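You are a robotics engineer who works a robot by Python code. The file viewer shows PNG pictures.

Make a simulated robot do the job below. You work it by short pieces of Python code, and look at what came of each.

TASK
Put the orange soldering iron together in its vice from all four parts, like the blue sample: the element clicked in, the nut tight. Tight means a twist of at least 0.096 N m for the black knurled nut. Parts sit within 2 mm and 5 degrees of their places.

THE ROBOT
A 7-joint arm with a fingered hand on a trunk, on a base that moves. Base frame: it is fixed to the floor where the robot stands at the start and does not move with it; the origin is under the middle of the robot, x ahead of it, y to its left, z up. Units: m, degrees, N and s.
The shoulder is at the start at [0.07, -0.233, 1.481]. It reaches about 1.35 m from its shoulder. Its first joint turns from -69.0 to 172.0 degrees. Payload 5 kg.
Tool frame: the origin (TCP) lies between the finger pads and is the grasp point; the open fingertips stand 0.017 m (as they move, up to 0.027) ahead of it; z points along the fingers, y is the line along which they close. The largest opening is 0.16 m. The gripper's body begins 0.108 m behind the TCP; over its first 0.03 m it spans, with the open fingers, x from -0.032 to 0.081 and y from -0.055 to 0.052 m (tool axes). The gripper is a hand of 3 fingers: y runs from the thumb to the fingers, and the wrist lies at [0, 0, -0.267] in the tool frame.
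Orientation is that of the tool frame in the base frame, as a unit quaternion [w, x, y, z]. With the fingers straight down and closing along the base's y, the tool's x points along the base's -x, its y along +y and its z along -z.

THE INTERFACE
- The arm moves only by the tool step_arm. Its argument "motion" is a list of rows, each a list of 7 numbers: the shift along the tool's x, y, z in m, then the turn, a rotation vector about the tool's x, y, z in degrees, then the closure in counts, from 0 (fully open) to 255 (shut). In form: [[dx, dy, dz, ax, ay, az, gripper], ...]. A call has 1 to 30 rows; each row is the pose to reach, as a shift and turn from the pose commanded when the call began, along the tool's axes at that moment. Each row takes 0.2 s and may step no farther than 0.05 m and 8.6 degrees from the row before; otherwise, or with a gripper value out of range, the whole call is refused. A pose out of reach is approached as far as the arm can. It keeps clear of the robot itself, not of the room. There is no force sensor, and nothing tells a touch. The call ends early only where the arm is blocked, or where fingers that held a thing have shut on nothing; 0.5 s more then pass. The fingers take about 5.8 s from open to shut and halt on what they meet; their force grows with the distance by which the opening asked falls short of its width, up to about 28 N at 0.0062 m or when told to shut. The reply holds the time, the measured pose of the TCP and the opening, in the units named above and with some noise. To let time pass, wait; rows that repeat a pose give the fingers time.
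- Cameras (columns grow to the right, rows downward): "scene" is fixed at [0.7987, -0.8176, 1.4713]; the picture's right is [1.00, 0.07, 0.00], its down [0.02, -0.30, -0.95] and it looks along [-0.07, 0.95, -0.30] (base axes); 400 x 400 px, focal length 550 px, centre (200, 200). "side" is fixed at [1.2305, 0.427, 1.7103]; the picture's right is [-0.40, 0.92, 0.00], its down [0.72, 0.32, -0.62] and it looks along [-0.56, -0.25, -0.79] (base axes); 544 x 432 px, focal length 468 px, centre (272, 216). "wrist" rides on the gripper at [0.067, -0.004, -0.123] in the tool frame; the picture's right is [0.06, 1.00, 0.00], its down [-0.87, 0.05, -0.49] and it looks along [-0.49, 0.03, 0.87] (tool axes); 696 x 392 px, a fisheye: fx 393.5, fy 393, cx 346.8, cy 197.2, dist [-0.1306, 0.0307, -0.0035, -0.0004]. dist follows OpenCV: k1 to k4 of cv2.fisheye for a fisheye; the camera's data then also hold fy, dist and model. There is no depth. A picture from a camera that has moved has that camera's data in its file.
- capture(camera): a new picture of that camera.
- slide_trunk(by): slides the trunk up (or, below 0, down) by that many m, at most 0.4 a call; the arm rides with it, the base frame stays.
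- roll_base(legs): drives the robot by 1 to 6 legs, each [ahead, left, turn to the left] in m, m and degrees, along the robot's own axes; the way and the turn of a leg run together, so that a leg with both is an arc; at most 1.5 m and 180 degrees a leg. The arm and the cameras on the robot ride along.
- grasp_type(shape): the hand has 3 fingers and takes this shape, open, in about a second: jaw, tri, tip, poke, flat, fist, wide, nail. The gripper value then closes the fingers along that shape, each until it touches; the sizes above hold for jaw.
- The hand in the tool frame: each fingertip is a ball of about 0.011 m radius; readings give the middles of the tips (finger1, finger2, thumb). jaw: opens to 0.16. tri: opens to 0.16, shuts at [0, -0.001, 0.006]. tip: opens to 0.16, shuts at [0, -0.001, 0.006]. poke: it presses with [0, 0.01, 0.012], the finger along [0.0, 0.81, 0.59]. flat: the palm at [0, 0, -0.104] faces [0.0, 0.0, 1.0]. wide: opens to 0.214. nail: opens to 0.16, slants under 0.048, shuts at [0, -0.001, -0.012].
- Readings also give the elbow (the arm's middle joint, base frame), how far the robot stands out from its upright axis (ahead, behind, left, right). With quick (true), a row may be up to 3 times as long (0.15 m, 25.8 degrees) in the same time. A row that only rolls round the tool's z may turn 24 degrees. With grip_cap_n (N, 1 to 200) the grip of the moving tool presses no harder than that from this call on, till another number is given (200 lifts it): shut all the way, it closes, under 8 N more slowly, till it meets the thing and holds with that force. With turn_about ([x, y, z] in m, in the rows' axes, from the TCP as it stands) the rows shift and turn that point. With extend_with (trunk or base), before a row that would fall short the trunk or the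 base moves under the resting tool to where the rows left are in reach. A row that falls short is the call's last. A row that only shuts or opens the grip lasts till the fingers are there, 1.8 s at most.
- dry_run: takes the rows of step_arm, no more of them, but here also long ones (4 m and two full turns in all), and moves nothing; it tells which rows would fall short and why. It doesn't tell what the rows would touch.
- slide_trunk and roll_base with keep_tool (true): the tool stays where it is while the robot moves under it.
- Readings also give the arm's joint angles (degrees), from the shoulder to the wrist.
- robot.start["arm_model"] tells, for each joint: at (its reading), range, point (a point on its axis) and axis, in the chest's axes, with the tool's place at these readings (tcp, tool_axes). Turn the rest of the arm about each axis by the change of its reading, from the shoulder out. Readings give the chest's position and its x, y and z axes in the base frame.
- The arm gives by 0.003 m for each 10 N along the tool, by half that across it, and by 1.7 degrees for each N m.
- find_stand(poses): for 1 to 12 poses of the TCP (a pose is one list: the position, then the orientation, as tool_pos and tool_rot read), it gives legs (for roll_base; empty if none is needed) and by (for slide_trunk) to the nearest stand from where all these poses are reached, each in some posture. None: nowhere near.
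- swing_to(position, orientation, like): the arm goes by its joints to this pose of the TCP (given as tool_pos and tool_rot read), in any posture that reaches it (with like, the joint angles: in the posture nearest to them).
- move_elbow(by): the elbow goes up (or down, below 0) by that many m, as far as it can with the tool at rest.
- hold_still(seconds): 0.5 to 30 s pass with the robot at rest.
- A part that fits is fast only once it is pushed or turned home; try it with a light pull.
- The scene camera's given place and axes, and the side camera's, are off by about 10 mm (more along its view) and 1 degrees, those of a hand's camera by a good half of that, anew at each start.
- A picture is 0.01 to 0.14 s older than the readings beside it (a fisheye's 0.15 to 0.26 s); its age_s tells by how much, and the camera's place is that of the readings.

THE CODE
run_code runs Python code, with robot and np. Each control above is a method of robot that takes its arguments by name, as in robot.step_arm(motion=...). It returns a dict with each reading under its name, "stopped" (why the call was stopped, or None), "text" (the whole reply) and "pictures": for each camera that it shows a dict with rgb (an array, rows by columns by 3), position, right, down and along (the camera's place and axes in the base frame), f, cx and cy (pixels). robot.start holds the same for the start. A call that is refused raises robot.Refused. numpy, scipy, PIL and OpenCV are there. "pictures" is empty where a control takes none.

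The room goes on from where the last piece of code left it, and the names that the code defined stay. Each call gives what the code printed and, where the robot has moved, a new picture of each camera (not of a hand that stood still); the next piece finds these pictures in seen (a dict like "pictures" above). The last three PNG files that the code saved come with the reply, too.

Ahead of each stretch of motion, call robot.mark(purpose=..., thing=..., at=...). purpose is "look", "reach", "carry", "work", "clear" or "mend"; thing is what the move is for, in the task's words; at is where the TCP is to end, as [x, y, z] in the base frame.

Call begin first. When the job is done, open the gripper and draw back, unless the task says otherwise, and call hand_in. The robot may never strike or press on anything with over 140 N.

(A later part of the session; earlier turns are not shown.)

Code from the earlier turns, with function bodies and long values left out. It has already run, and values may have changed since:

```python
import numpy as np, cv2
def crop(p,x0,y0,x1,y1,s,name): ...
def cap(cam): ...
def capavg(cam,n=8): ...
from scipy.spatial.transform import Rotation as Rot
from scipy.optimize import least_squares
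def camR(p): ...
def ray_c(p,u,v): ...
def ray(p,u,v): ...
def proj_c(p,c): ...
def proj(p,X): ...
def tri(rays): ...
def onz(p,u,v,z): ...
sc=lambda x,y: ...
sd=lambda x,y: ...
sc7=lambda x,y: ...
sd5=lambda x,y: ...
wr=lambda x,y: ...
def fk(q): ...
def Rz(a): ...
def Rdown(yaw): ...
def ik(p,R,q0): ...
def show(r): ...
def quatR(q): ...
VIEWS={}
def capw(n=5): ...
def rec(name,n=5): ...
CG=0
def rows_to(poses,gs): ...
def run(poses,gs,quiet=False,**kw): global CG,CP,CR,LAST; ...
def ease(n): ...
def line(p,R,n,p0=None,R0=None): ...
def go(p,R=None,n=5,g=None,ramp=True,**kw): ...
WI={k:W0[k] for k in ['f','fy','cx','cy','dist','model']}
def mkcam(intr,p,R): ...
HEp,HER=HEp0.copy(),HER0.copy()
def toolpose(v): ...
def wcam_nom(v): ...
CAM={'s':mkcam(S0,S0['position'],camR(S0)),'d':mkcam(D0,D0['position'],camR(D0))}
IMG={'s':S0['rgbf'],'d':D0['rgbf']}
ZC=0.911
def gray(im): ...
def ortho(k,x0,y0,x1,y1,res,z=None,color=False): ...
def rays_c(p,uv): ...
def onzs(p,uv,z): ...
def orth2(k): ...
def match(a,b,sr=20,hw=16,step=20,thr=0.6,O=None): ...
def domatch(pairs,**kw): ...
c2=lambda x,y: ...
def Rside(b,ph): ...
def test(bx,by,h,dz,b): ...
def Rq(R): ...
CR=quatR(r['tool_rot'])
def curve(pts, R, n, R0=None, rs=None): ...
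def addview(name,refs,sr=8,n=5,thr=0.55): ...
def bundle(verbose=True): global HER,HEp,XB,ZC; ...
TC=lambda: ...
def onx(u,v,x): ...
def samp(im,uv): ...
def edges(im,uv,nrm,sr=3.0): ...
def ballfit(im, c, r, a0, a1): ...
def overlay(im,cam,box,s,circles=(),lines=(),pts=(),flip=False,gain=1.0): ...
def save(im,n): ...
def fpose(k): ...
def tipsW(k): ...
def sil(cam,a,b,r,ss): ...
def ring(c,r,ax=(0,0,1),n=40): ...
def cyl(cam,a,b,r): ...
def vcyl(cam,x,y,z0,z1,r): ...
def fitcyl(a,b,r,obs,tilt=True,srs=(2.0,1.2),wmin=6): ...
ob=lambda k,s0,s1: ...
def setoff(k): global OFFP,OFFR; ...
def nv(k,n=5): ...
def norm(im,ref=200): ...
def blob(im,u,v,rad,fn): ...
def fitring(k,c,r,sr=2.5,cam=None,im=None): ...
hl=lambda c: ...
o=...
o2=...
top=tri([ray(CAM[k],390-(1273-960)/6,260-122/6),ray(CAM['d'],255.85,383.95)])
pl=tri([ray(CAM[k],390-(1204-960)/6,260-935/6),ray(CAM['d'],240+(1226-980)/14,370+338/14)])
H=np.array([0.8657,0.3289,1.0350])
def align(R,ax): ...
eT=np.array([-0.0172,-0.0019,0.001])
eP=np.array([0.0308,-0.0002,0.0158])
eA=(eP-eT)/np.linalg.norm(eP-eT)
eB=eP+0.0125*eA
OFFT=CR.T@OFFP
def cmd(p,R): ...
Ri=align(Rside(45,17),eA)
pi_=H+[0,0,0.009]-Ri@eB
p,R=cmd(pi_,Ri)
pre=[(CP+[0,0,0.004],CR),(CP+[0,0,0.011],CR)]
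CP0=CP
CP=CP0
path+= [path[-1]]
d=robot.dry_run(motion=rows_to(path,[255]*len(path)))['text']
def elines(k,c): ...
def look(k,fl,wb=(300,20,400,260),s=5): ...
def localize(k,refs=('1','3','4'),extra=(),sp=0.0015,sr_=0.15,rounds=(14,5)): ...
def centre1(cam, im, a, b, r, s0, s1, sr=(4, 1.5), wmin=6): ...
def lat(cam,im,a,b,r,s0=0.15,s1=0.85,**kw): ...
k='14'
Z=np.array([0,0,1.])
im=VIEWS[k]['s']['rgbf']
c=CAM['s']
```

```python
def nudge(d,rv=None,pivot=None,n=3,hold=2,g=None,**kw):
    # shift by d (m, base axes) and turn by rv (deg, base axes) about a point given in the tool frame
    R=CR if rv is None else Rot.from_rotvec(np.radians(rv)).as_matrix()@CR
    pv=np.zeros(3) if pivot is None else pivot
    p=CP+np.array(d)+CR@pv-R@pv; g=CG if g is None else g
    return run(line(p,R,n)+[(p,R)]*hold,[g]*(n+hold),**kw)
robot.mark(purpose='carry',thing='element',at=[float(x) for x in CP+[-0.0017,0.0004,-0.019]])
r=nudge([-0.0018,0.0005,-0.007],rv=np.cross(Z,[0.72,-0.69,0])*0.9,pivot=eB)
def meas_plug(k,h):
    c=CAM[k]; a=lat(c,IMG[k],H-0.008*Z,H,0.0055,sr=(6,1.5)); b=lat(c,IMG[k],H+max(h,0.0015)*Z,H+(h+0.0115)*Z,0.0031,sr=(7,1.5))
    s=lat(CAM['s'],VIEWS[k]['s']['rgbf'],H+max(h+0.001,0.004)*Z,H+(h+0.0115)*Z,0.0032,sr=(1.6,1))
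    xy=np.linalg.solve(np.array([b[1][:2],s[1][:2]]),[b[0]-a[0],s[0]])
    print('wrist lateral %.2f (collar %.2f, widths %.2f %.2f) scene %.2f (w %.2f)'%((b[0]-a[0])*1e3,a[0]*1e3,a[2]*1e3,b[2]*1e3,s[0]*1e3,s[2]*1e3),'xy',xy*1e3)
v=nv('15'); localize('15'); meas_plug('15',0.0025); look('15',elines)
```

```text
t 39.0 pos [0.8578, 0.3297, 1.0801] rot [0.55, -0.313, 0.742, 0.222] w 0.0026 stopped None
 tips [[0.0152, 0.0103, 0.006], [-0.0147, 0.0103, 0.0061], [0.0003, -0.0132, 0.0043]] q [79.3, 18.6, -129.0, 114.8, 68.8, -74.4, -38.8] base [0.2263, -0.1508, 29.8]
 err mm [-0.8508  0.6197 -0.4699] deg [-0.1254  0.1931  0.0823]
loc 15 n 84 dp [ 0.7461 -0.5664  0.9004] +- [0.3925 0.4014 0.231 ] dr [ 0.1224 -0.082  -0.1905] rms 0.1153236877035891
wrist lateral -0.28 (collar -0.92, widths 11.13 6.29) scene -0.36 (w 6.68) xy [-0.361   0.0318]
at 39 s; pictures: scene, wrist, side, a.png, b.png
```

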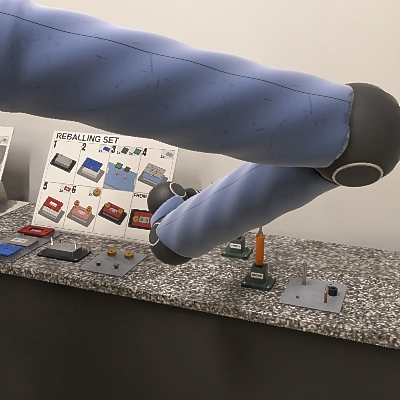

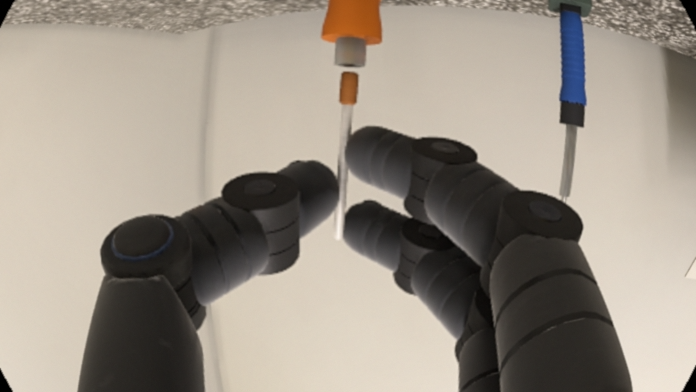

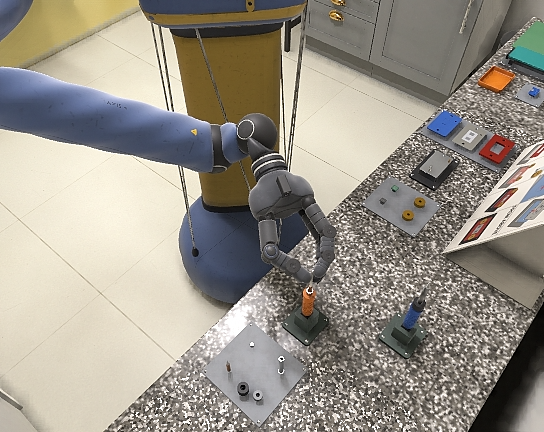

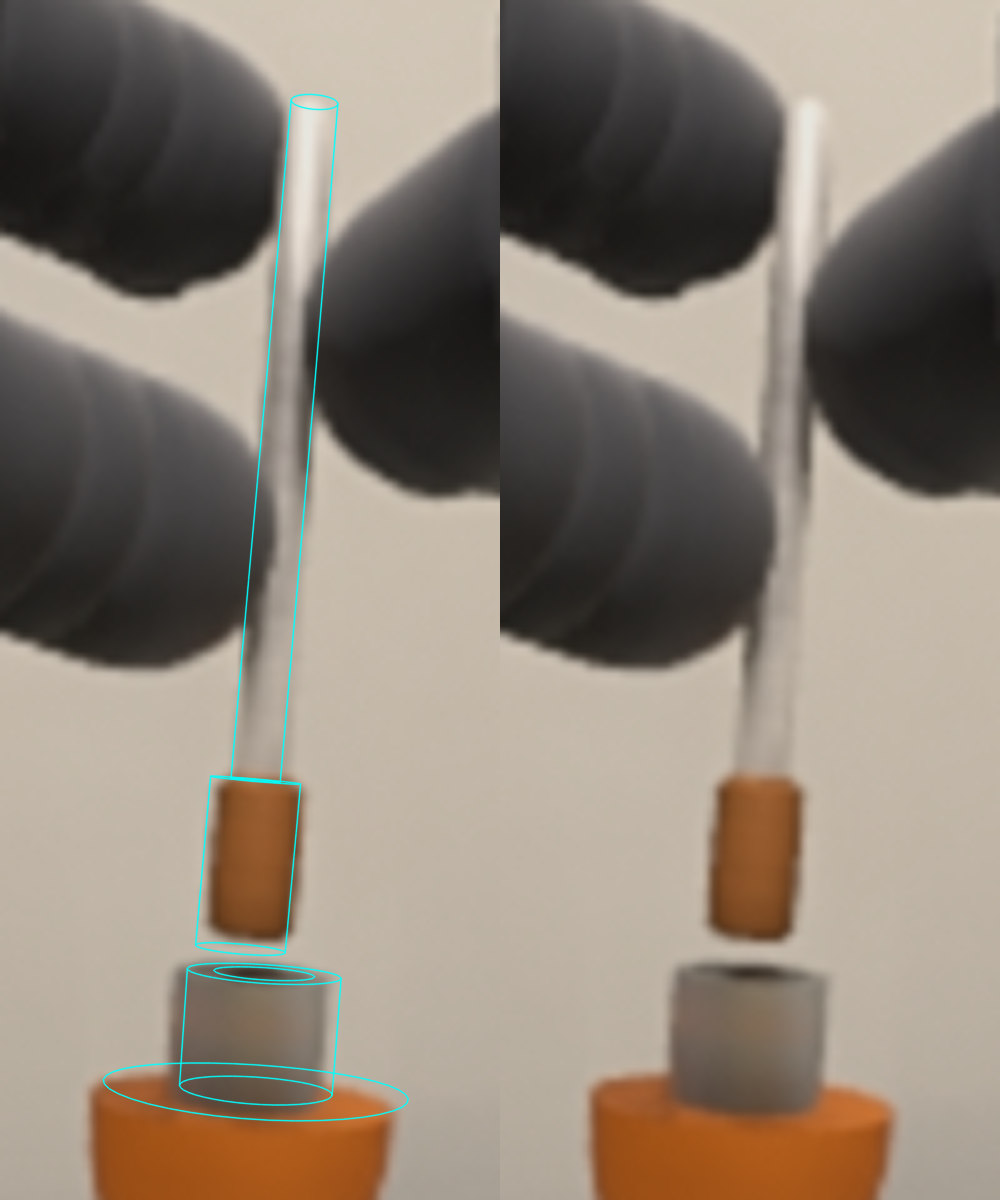

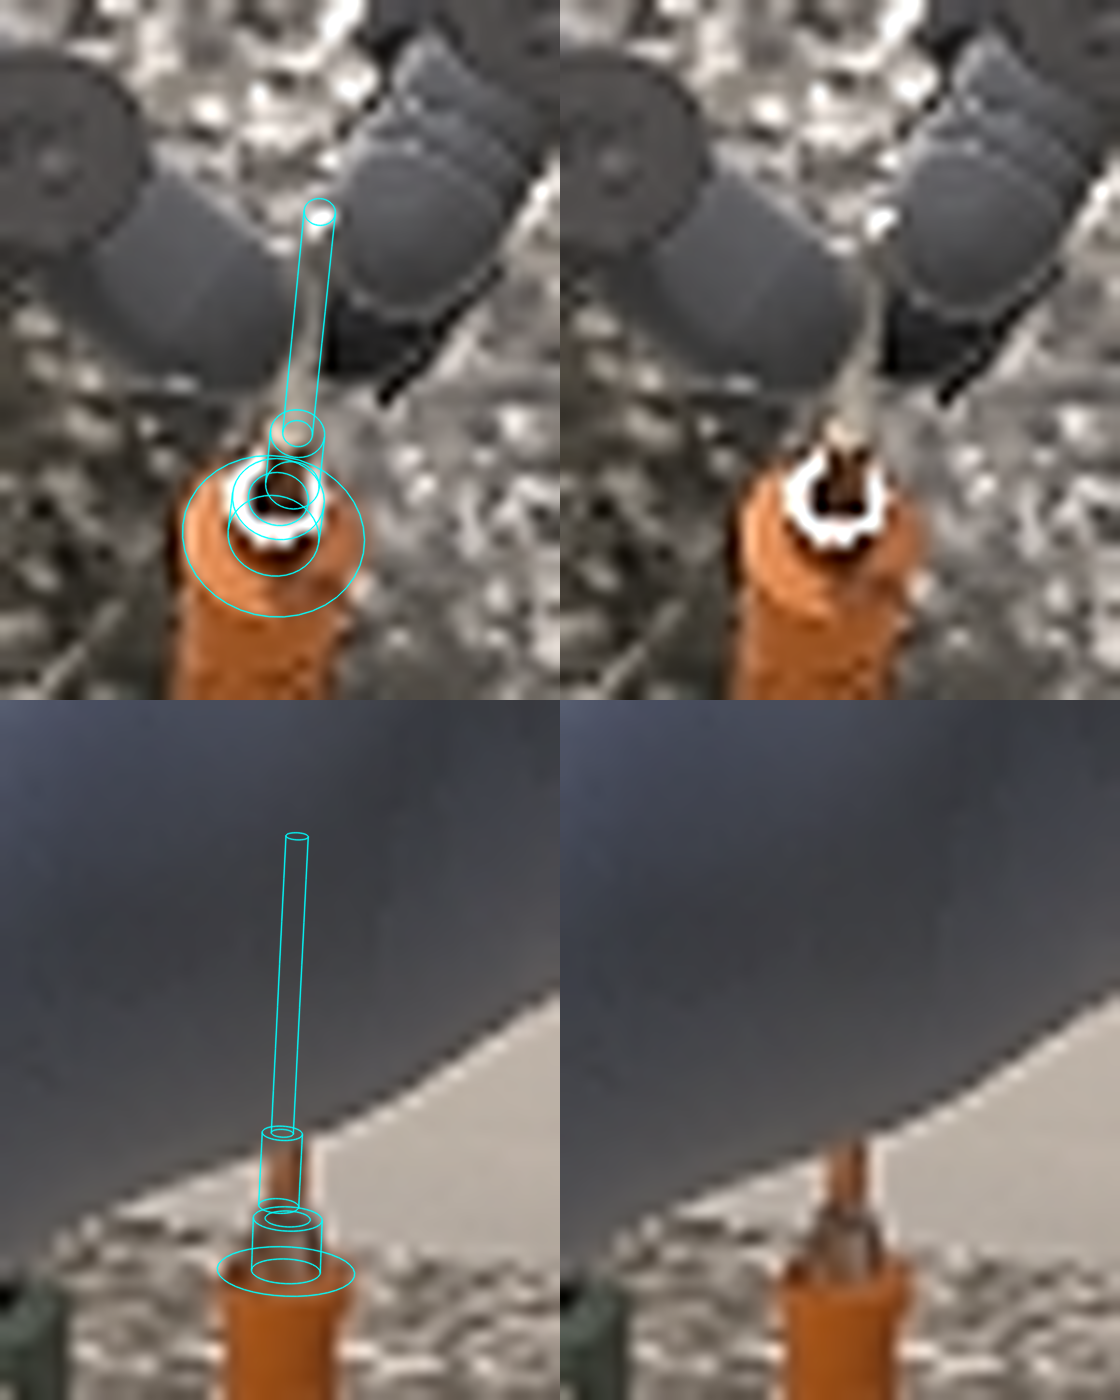

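```python
r=nudge([0.0002,0,-0.008],n=4,hold=1)
v=nv('16'); localize('16'); look('16',elines)
```

```text
t 40.2 pos [0.8586, 0.3279, 1.0742] rot [0.551, -0.311, 0.742, 0.221] w 0.0026 stopped None
 tips [[0.0152, 0.0103, 0.006], [-0.0147, 0.0103, 0.0061], [0.0003, -0.0132, 0.0043]] q [75.2, 20.2, -124.7, 114.2, 69.4, -72.3, -43.9] base [0.2263, -0.1508, 29.8]
 err mm [-0.2508 -1.1803  1.6301] deg [-0.0482  0.1233 -0.1761]
loc 16 n 129 dp [ 0.4398  1.3886 -0.1173] +- [0.2865 0.3257 0.1829] dr [ 0.0716 -0.0674 -0.0377] rms 0.13814891023022458
at 40 s; pictures: scene, wrist, side, a.png, b.png
```

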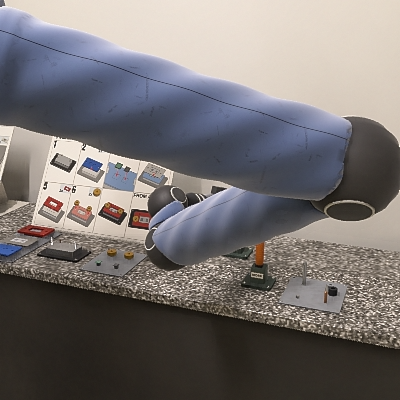

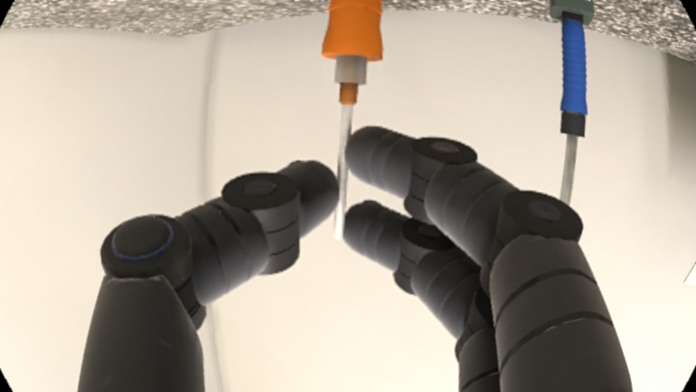

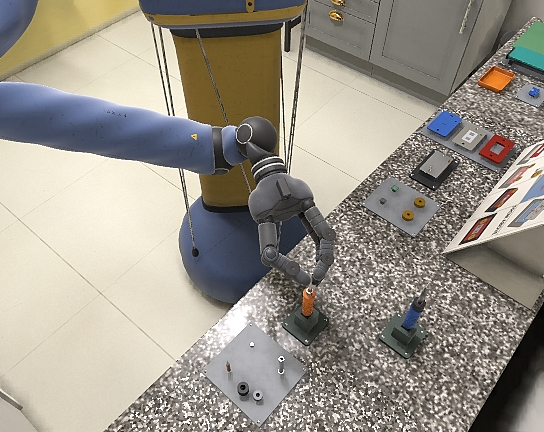

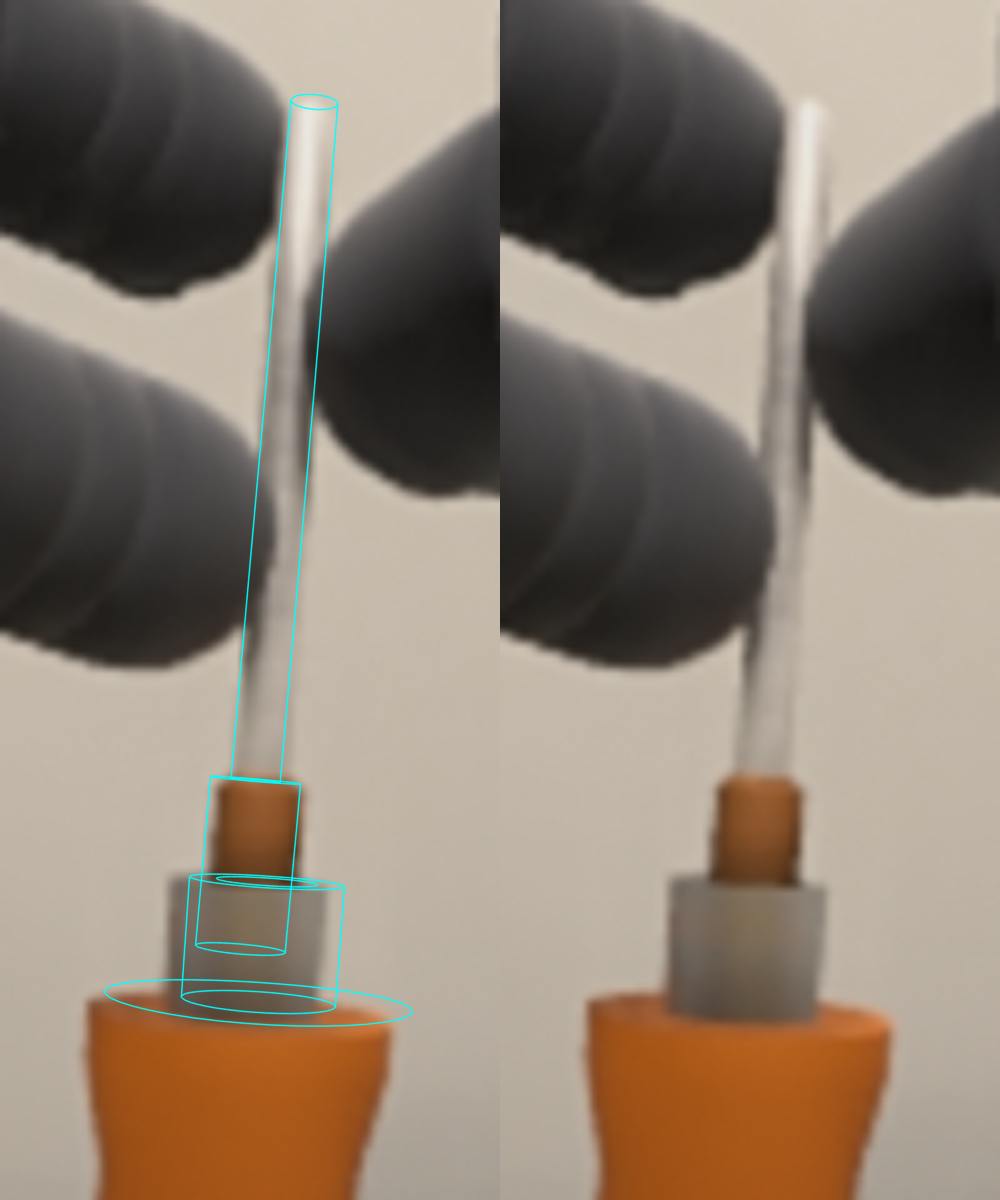

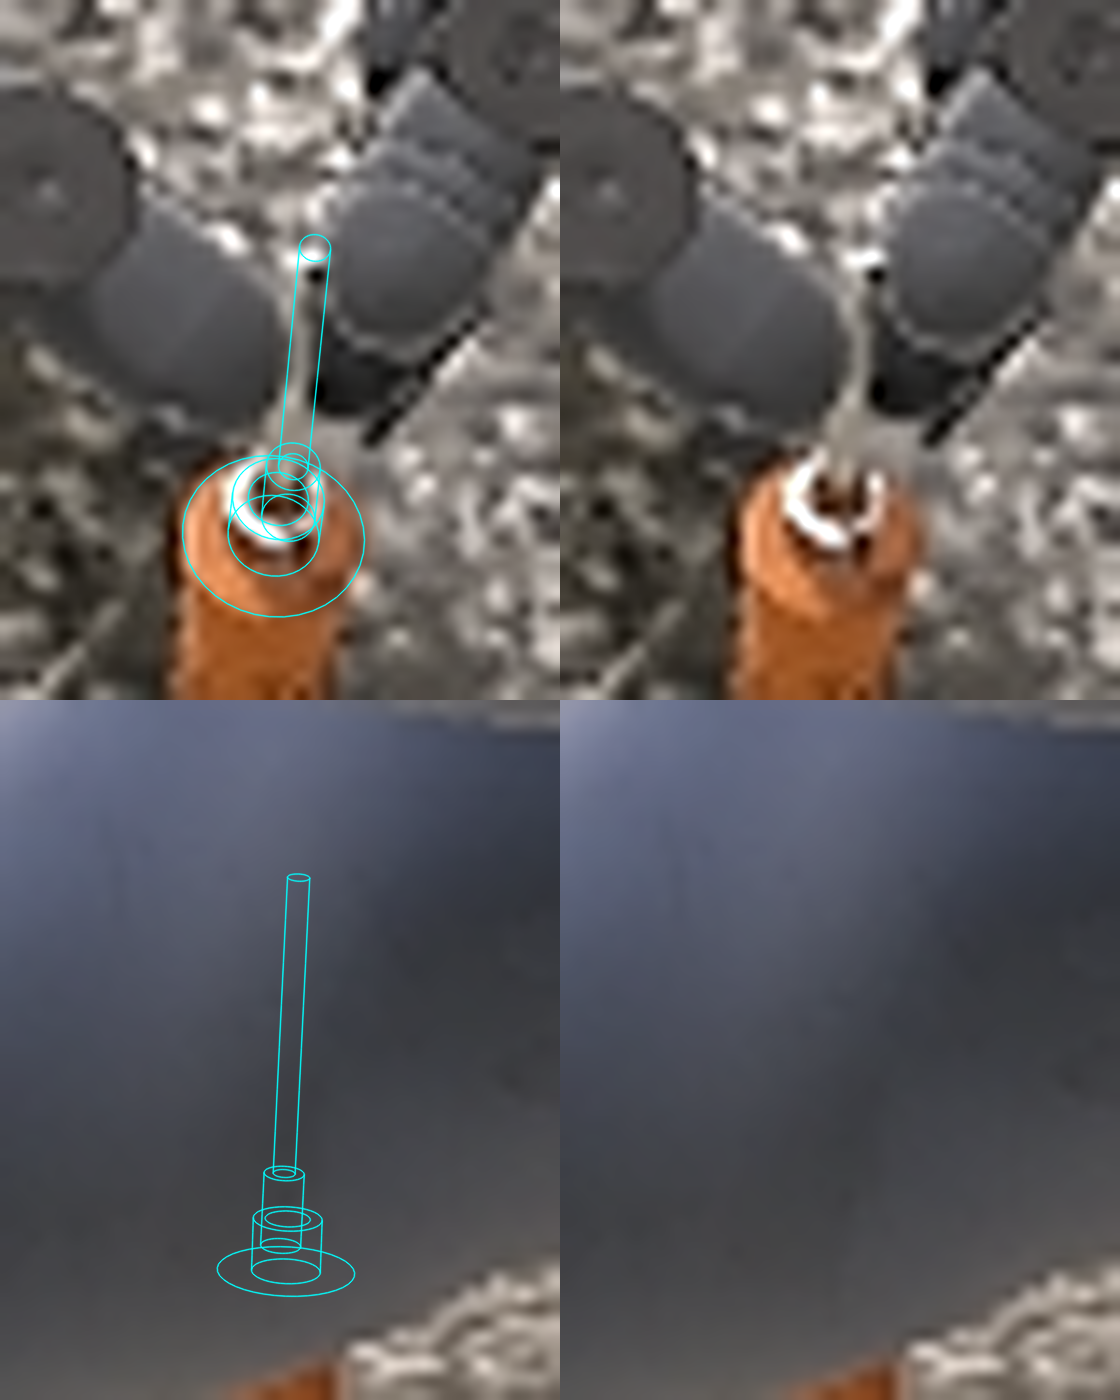

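```python
robot.mark(purpose='work',thing='element',at=[float(x) for x in CP+[0,0,-0.008]])
r=nudge([-0.0002,0.0001,-0.008],n=4,hold=1)
v=nv('17'); localize('17'); look('17',elines); print(r['elbow'])
```

```text
t 41.3 pos [0.857, 0.3291, 1.0654] rot [0.552, -0.311, 0.741, 0.222] w 0.0026 stopped None
 tips [[0.0152, 0.0103, 0.006], [-0.0147, 0.0103, 0.0061], [0.0003, -0.0132, 0.0043]] q [74.6, 19.9, -125.0, 113.6, 70.0, -71.8, -44.2] base [0.2263, -0.1508, 29.8]
 err mm [-1.6508 -0.0803  0.8301] deg [ 0.098   0.0109 -0.1025]
loc 17 n 195 dp [1.4363 0.2502 1.4427] +- [0.2283 0.2603 0.1412] dr [ 0.0303 -0.0428 -0.0668] rms 0.14551704680020588
[0.9297, -0.2009, 1.3124]
at 41 s; pictures: scene, wrist, side, a.png, b.png
```

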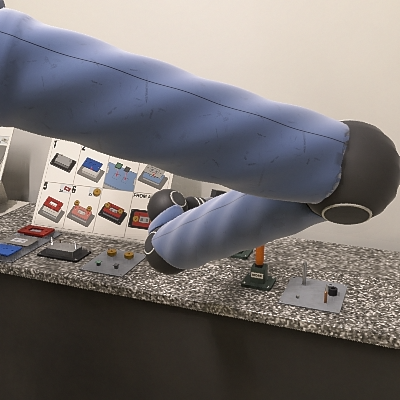

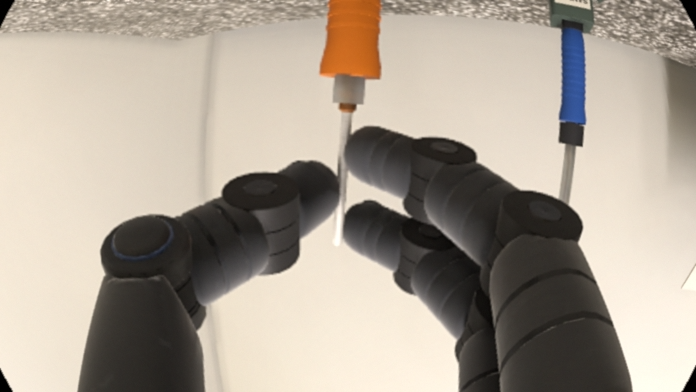

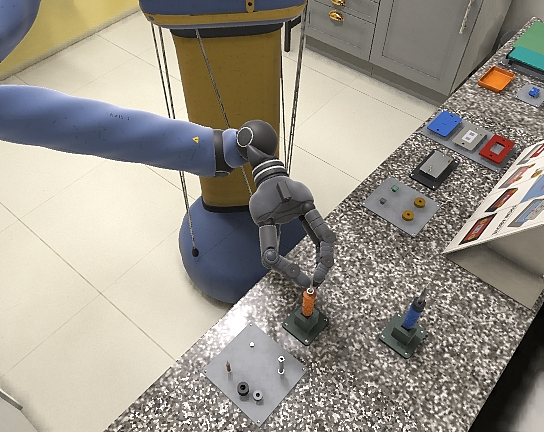

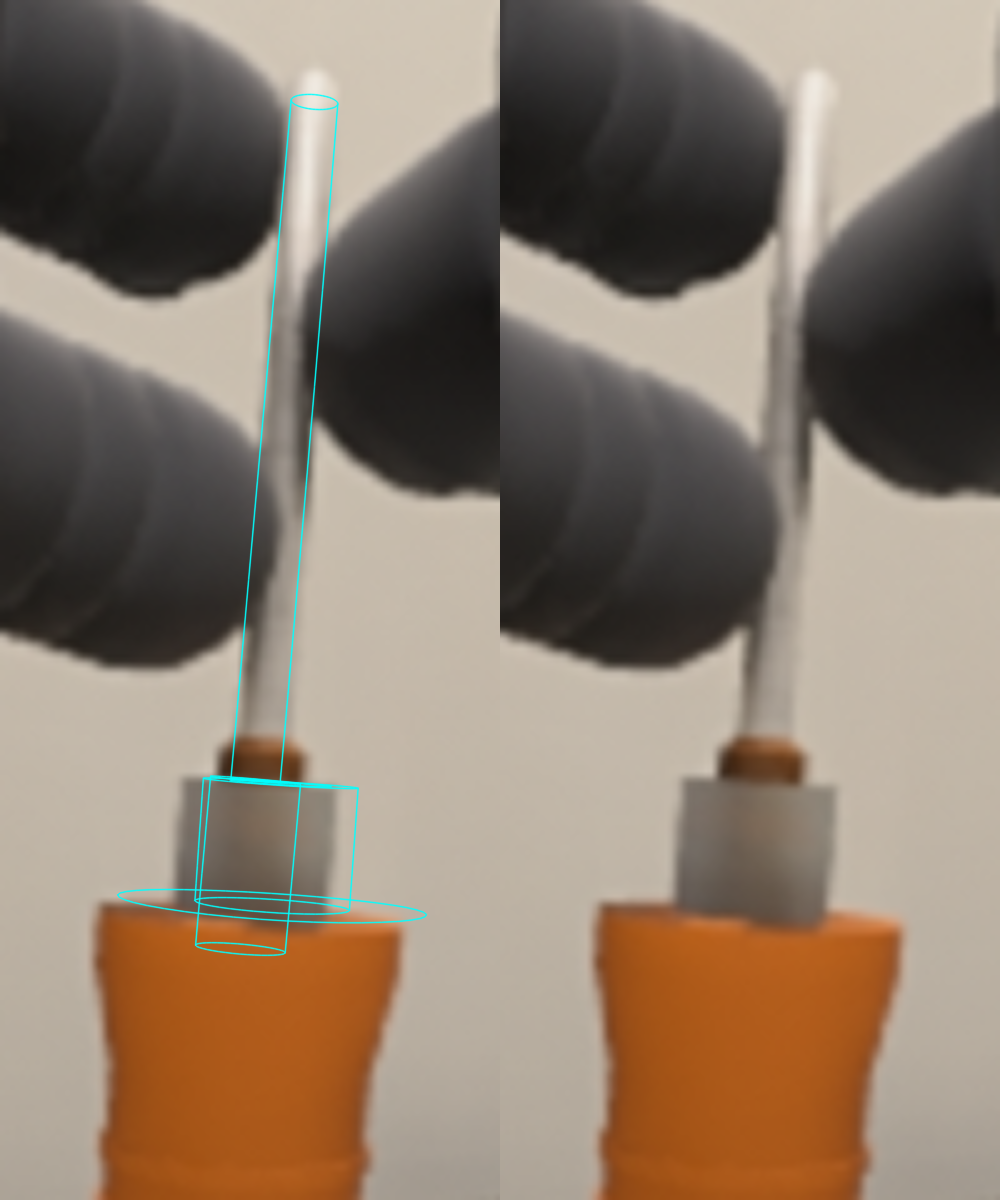

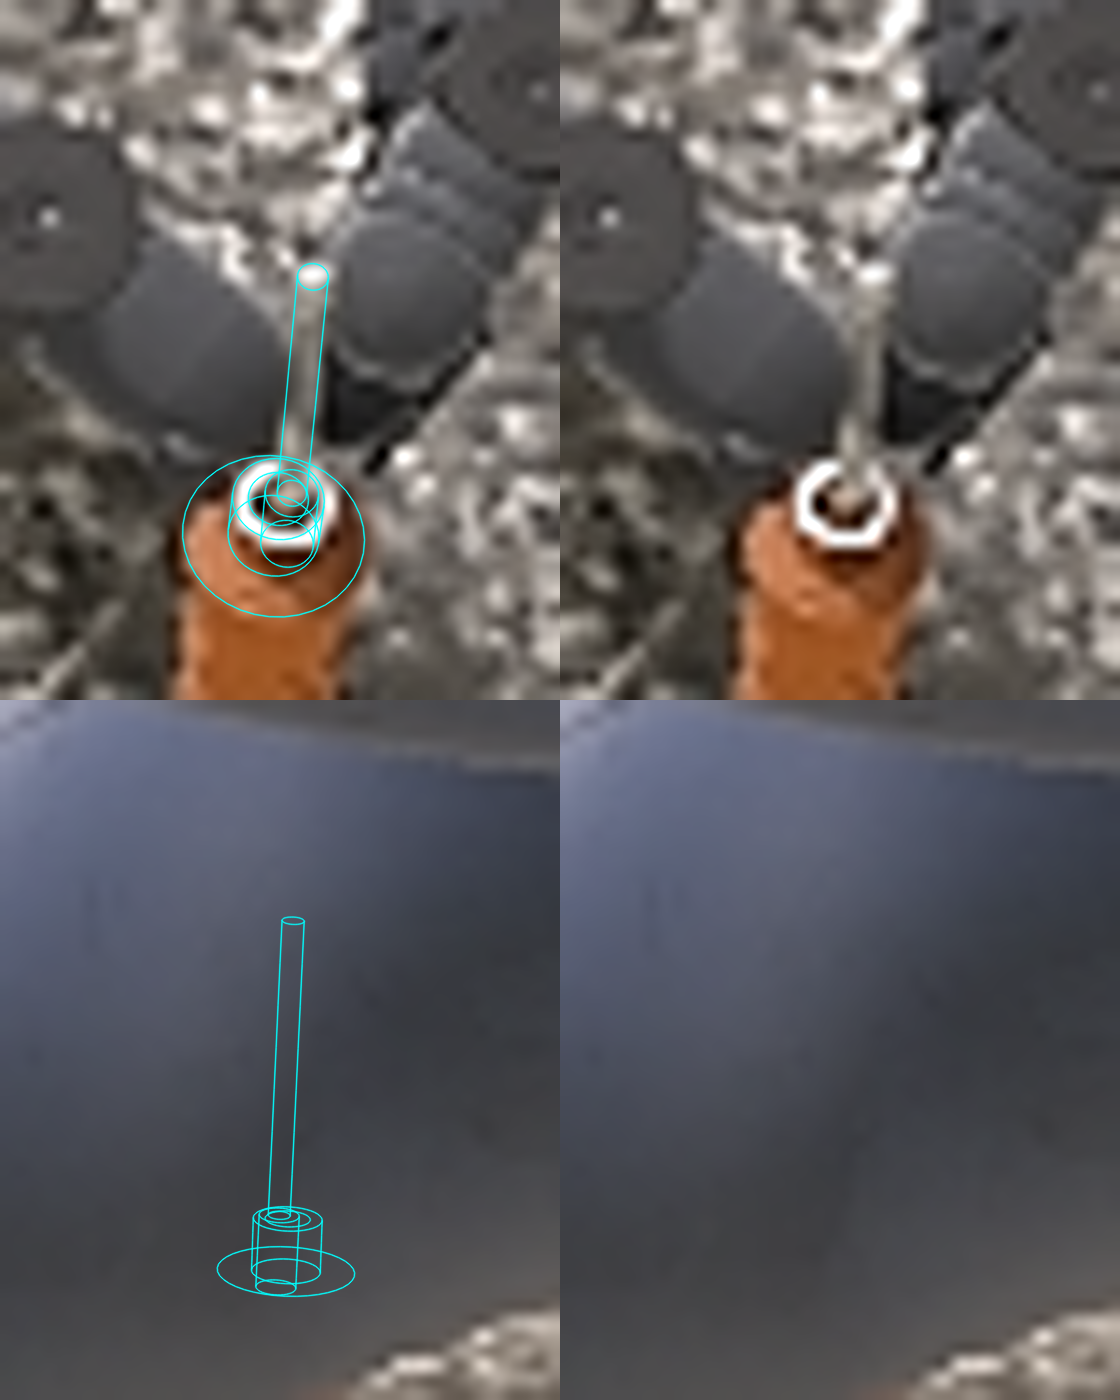

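```python
pv=np.array([0,0,0.0055]); ph=np.degrees(np.arcsin(-CR[2,2])); print('pitch',ph)
Rn=Rot.from_rotvec(-np.radians(ph)*np.array([-np.sin(np.pi/4),np.cos(np.pi/4),0])).as_matrix()@CR
c0=CP+CR@pv; c1=c0+np.array([0.7,0.7,0])*0.001
path=[(CP,CR)]+[(c-R@pv,R) for c,R in line(c1,Rn,5,p0=c0)]; path.append(path[-1])
d=robot.dry_run(motion=rows_to(path,[234]*len(path)))['text']; print(d)
if d.startswith('every row'):
    robot.mark(purpose='work',thing='element',at=[float(x) for x in path[-1][0]])
    r=run(path,[234]*len(path)); v=nv('18'); localize('18')
    rl=lambda k,c:vcyl(c,H[0],H[1],H[2],H[2]+0.054,0.00175)
    look('18',rl,wb=(295,60,395,300))
    save(overlay(v['d']['rgbf'],CAM['d'],(280,250,345,305),16,tipsW('18')),'c.png')
```

```text
pitch 17.03141383242398
every row is in reach
fingertips at the last pose, as now bent (base frame): [[0.856, 0.341, 1.048], [0.855, 0.341, 1.078], [0.87, 0.323, 1.064]]
t 44.3 pos [0.8591, 0.3317, 1.063] rot [0.656, -0.274, 0.652, 0.265] w 0.0145 stopped None
 tips [[0.0153, 0.0171, 0.0061], [-0.0149, 0.0173, 0.0056], [0.0008, -0.0187, 0.0041]] q [57.3, 20.5, -113.7, 106.3, 84.3, -46.0, -66.4] base [0.2262, -0.1508, 29.8]
 err mm [-0.0803  1.9902  0.041 ] deg [0.0659 0.0344 0.025 ]
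loc 18 n 0 dp [0. 0. 0.] +- [1.5 1.5 1.5] dr [0. 0. 0.] rms None
at 44 s; pictures: scene, wrist, side, a.png, b.png, c.png
```

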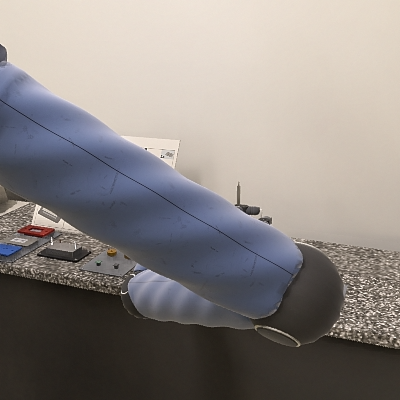

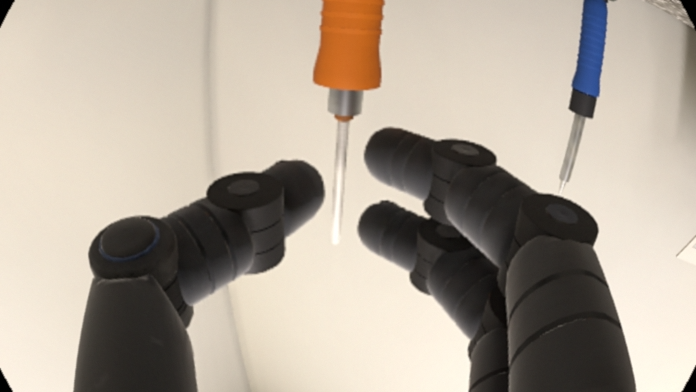

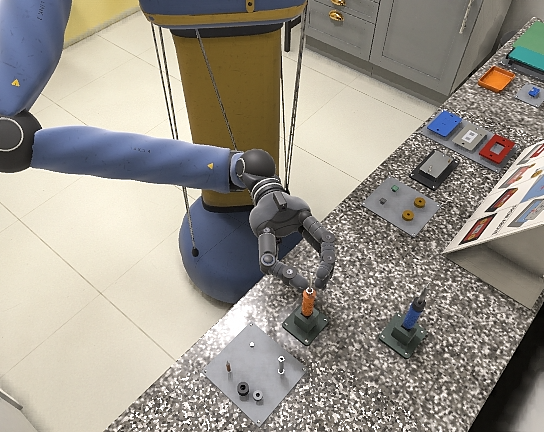

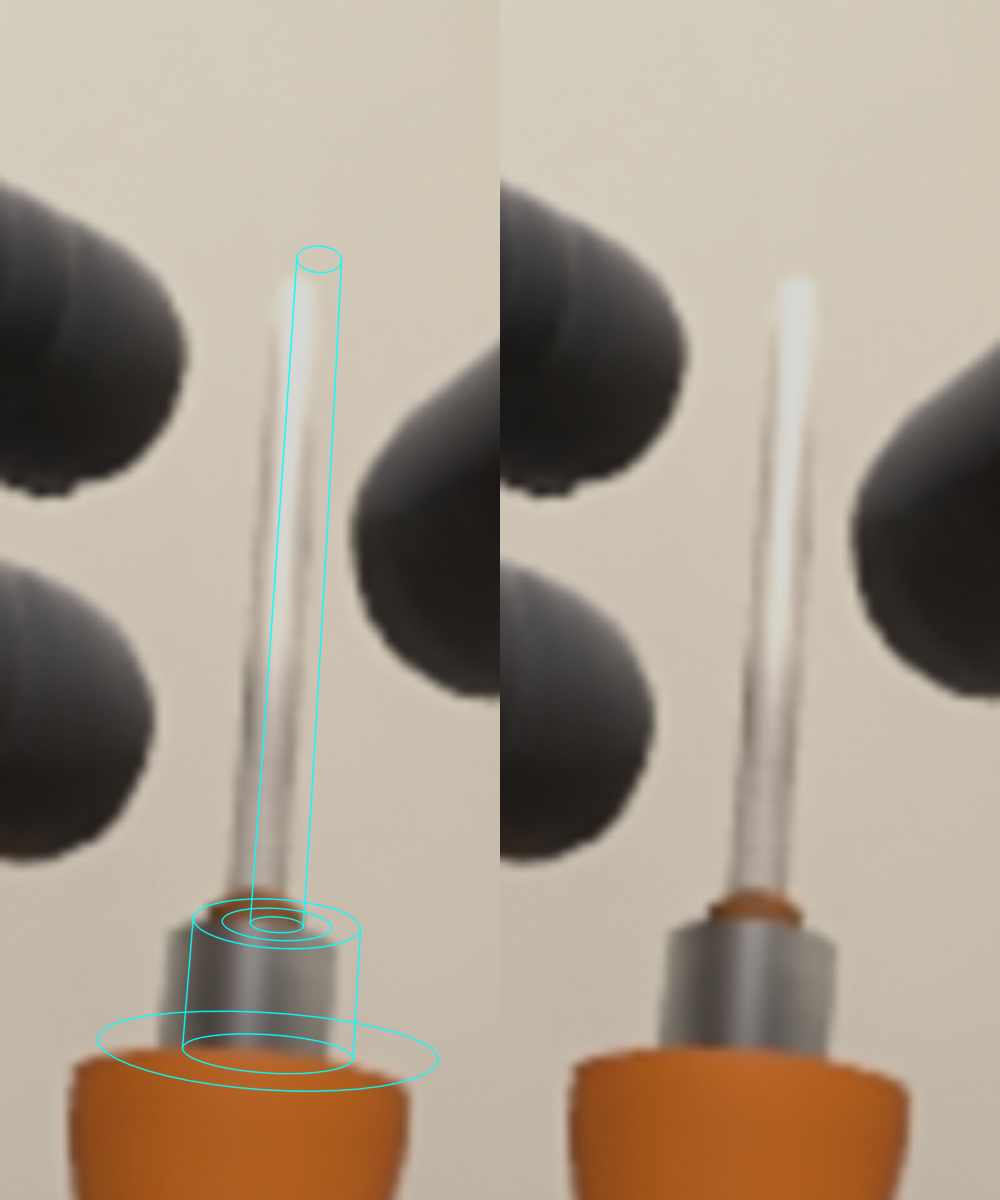

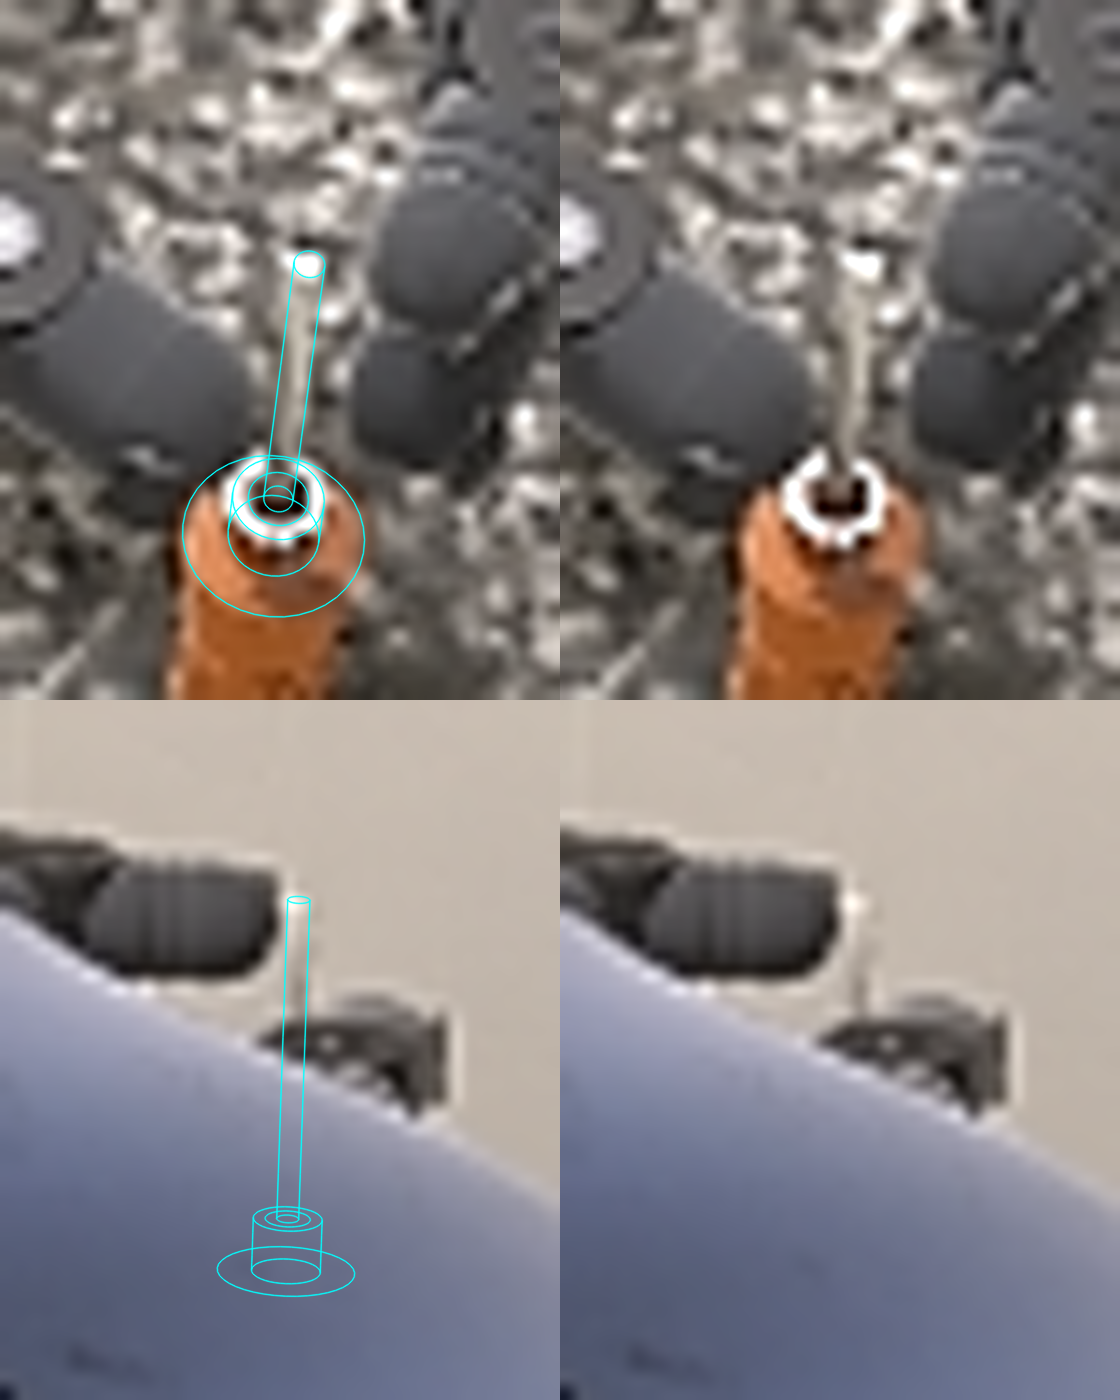

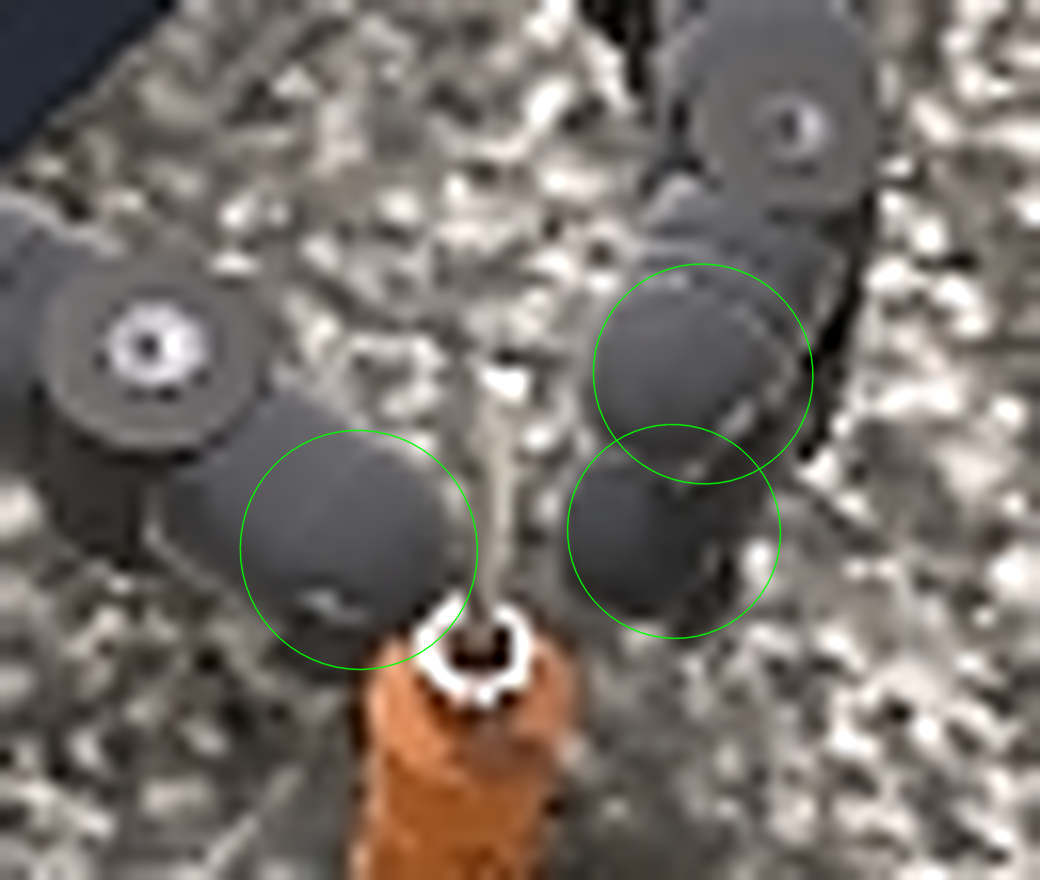

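```python
p,R=fpose('18'); print(R.T@(H+0.015*Z-p),R.T@(H+0.05*Z-p))
for k in ['14','15','16','17','18']:
    c=CAM[k]; a=lat(c,IMG[k],H-0.0125*Z,H-0.0097*Z,0.011,sr=(7,1.5)); b=lat(c,IMG[k],H-0.007*Z,H,0.0055,sr=(7,1.5))
    print(k,'dist %.4f'%np.linalg.norm((H-c['position'])[:2]),'flange %.2f %.2f'%(a[0]*1e3,a[2]*1e3),'collar %.2f %.2f'%(b[0]*1e3,b[2]*1e3))
```

```text
[ 0.0149 -0.0035  0.0047] [-0.0201 -0.004   0.0047]
14 dist 0.1373 flange -0.72 21.55 collar -0.69 11.04
15 dist 0.1399 flange -0.95 21.73 collar -0.94 11.09
16 dist 0.1395 flange -1.27 21.69 collar -1.22 11.22
17 dist 0.1398 flange -1.53 21.69 collar -1.51 11.18
18 dist 0.1235 flange -1.52 21.44 collar -1.44 11.04
at 44 s; pictures: none, as the robot has not moved
```

```python
pt=CP+CR@np.array([-0.0015,-0.0016,0.0004])
r=run(line(pt,CR,2)+[(pt,CR)]*3,[234,234,255,255,255],grip_cap_n=9)
v=nv('19')
def strip(ks,wb=(305,70,385,270),db=(290,255,330,305)):
    save(np.hstack([overlay(norm(IMG[k]),CAM[k],wb,6,flip=True) for k in ks]),'a.png')
    save(np.hstack([overlay(VIEWS[k]['d']['rgbf'],CAM['d'],db,12) for k in ks]),'b.png')
strip(['18','19'])
```

```text
t 46.5 pos [0.8605, 0.3298, 1.0647] rot [0.656, -0.274, 0.652, 0.264] w 0.0 stopped None
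 tips [[0.0151, 0.01, 0.006], [-0.015, 0.009, 0.0059], [0.0002, -0.012, 0.005]] q [54.6, 21.6, -109.9, 106.9, 81.3, -44.3, -67.3] base [0.2263, -0.1508, 29.8]
 err mm [-0.0749  0.9283  0.217 ] deg [-0.0088  0.003  -0.0501]
at 47 s; pictures: scene, wrist, side, a.png, b.png
```

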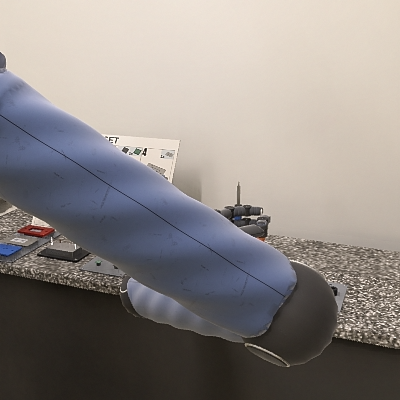

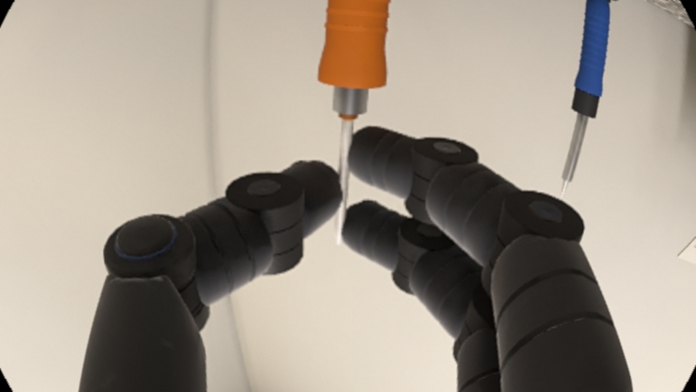

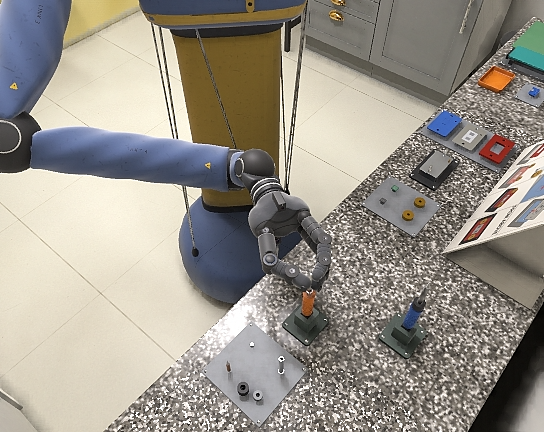

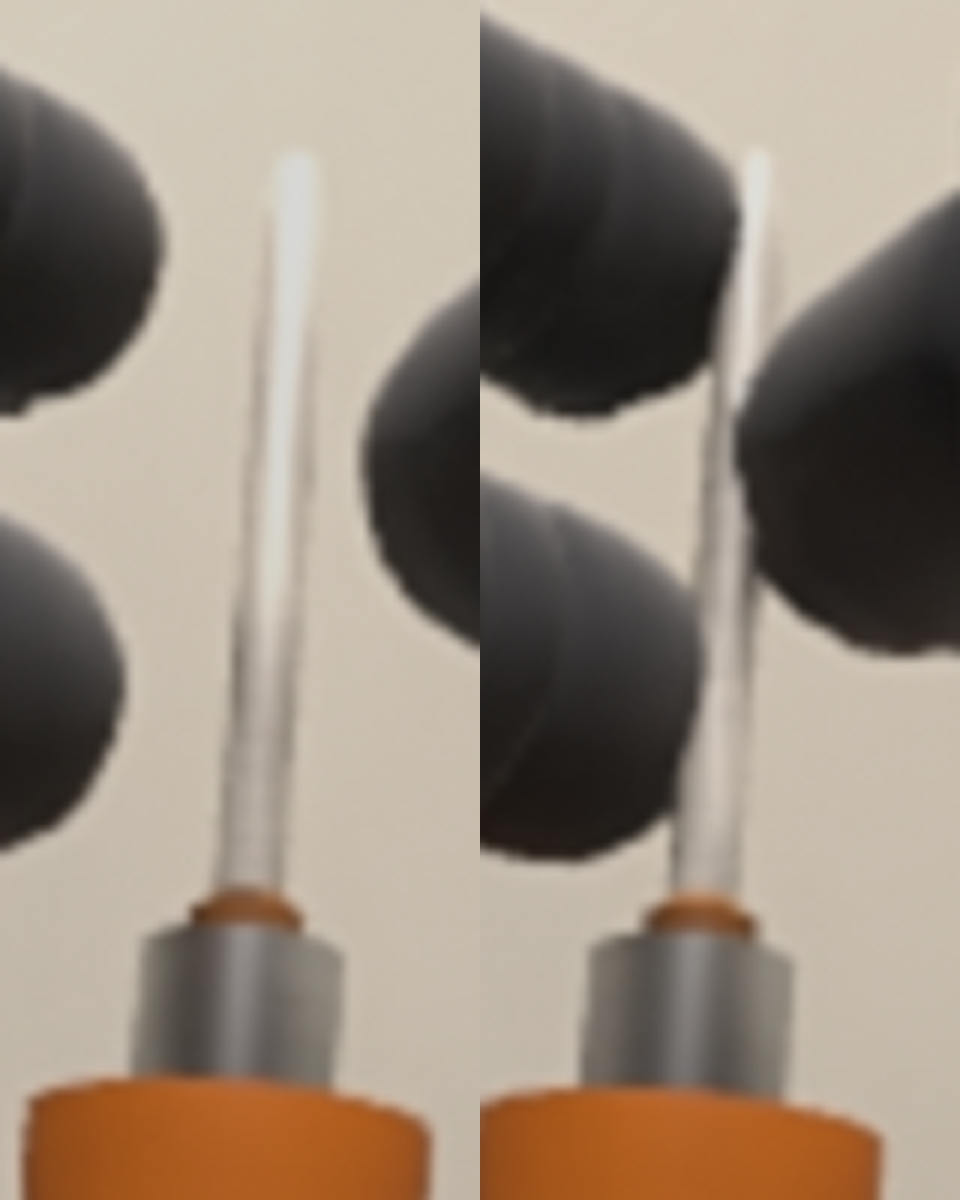

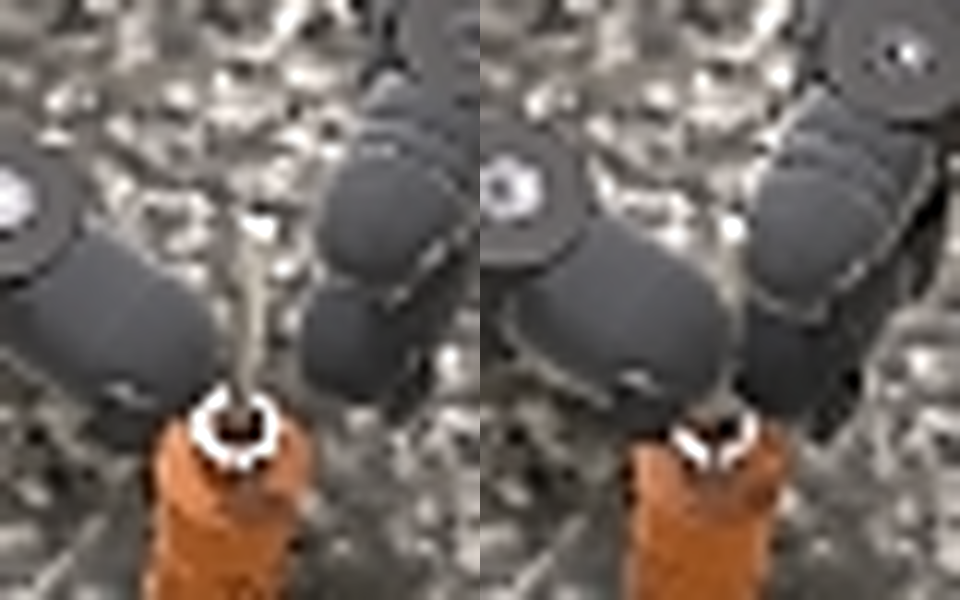

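```python
robot.mark(purpose='work',thing='element',at=[float(x) for x in CP+[0,0,-0.005]])
r=nudge([0,0,-0.005],n=3,hold=1)
v=nv('20'); strip(['18','19','20'])
```

```text
t 47.5 pos [0.8596, 0.3291, 1.0616] rot [0.656, -0.273, 0.652, 0.265] w 0.0 stopped None
 tips [[0.0151, 0.01, 0.006], [-0.015, 0.009, 0.0059], [0.0002, -0.012, 0.005]] q [50.2, 22.6, -104.1, 107.0, 77.0, -41.6, -68.4] base [0.2263, -0.1508, 29.8]
 err mm [-0.9749  0.2283  2.117 ] deg [ 0.1411  0.0647 -0.0497]
at 48 s; pictures: scene, wrist, side, a.png, b.png
```

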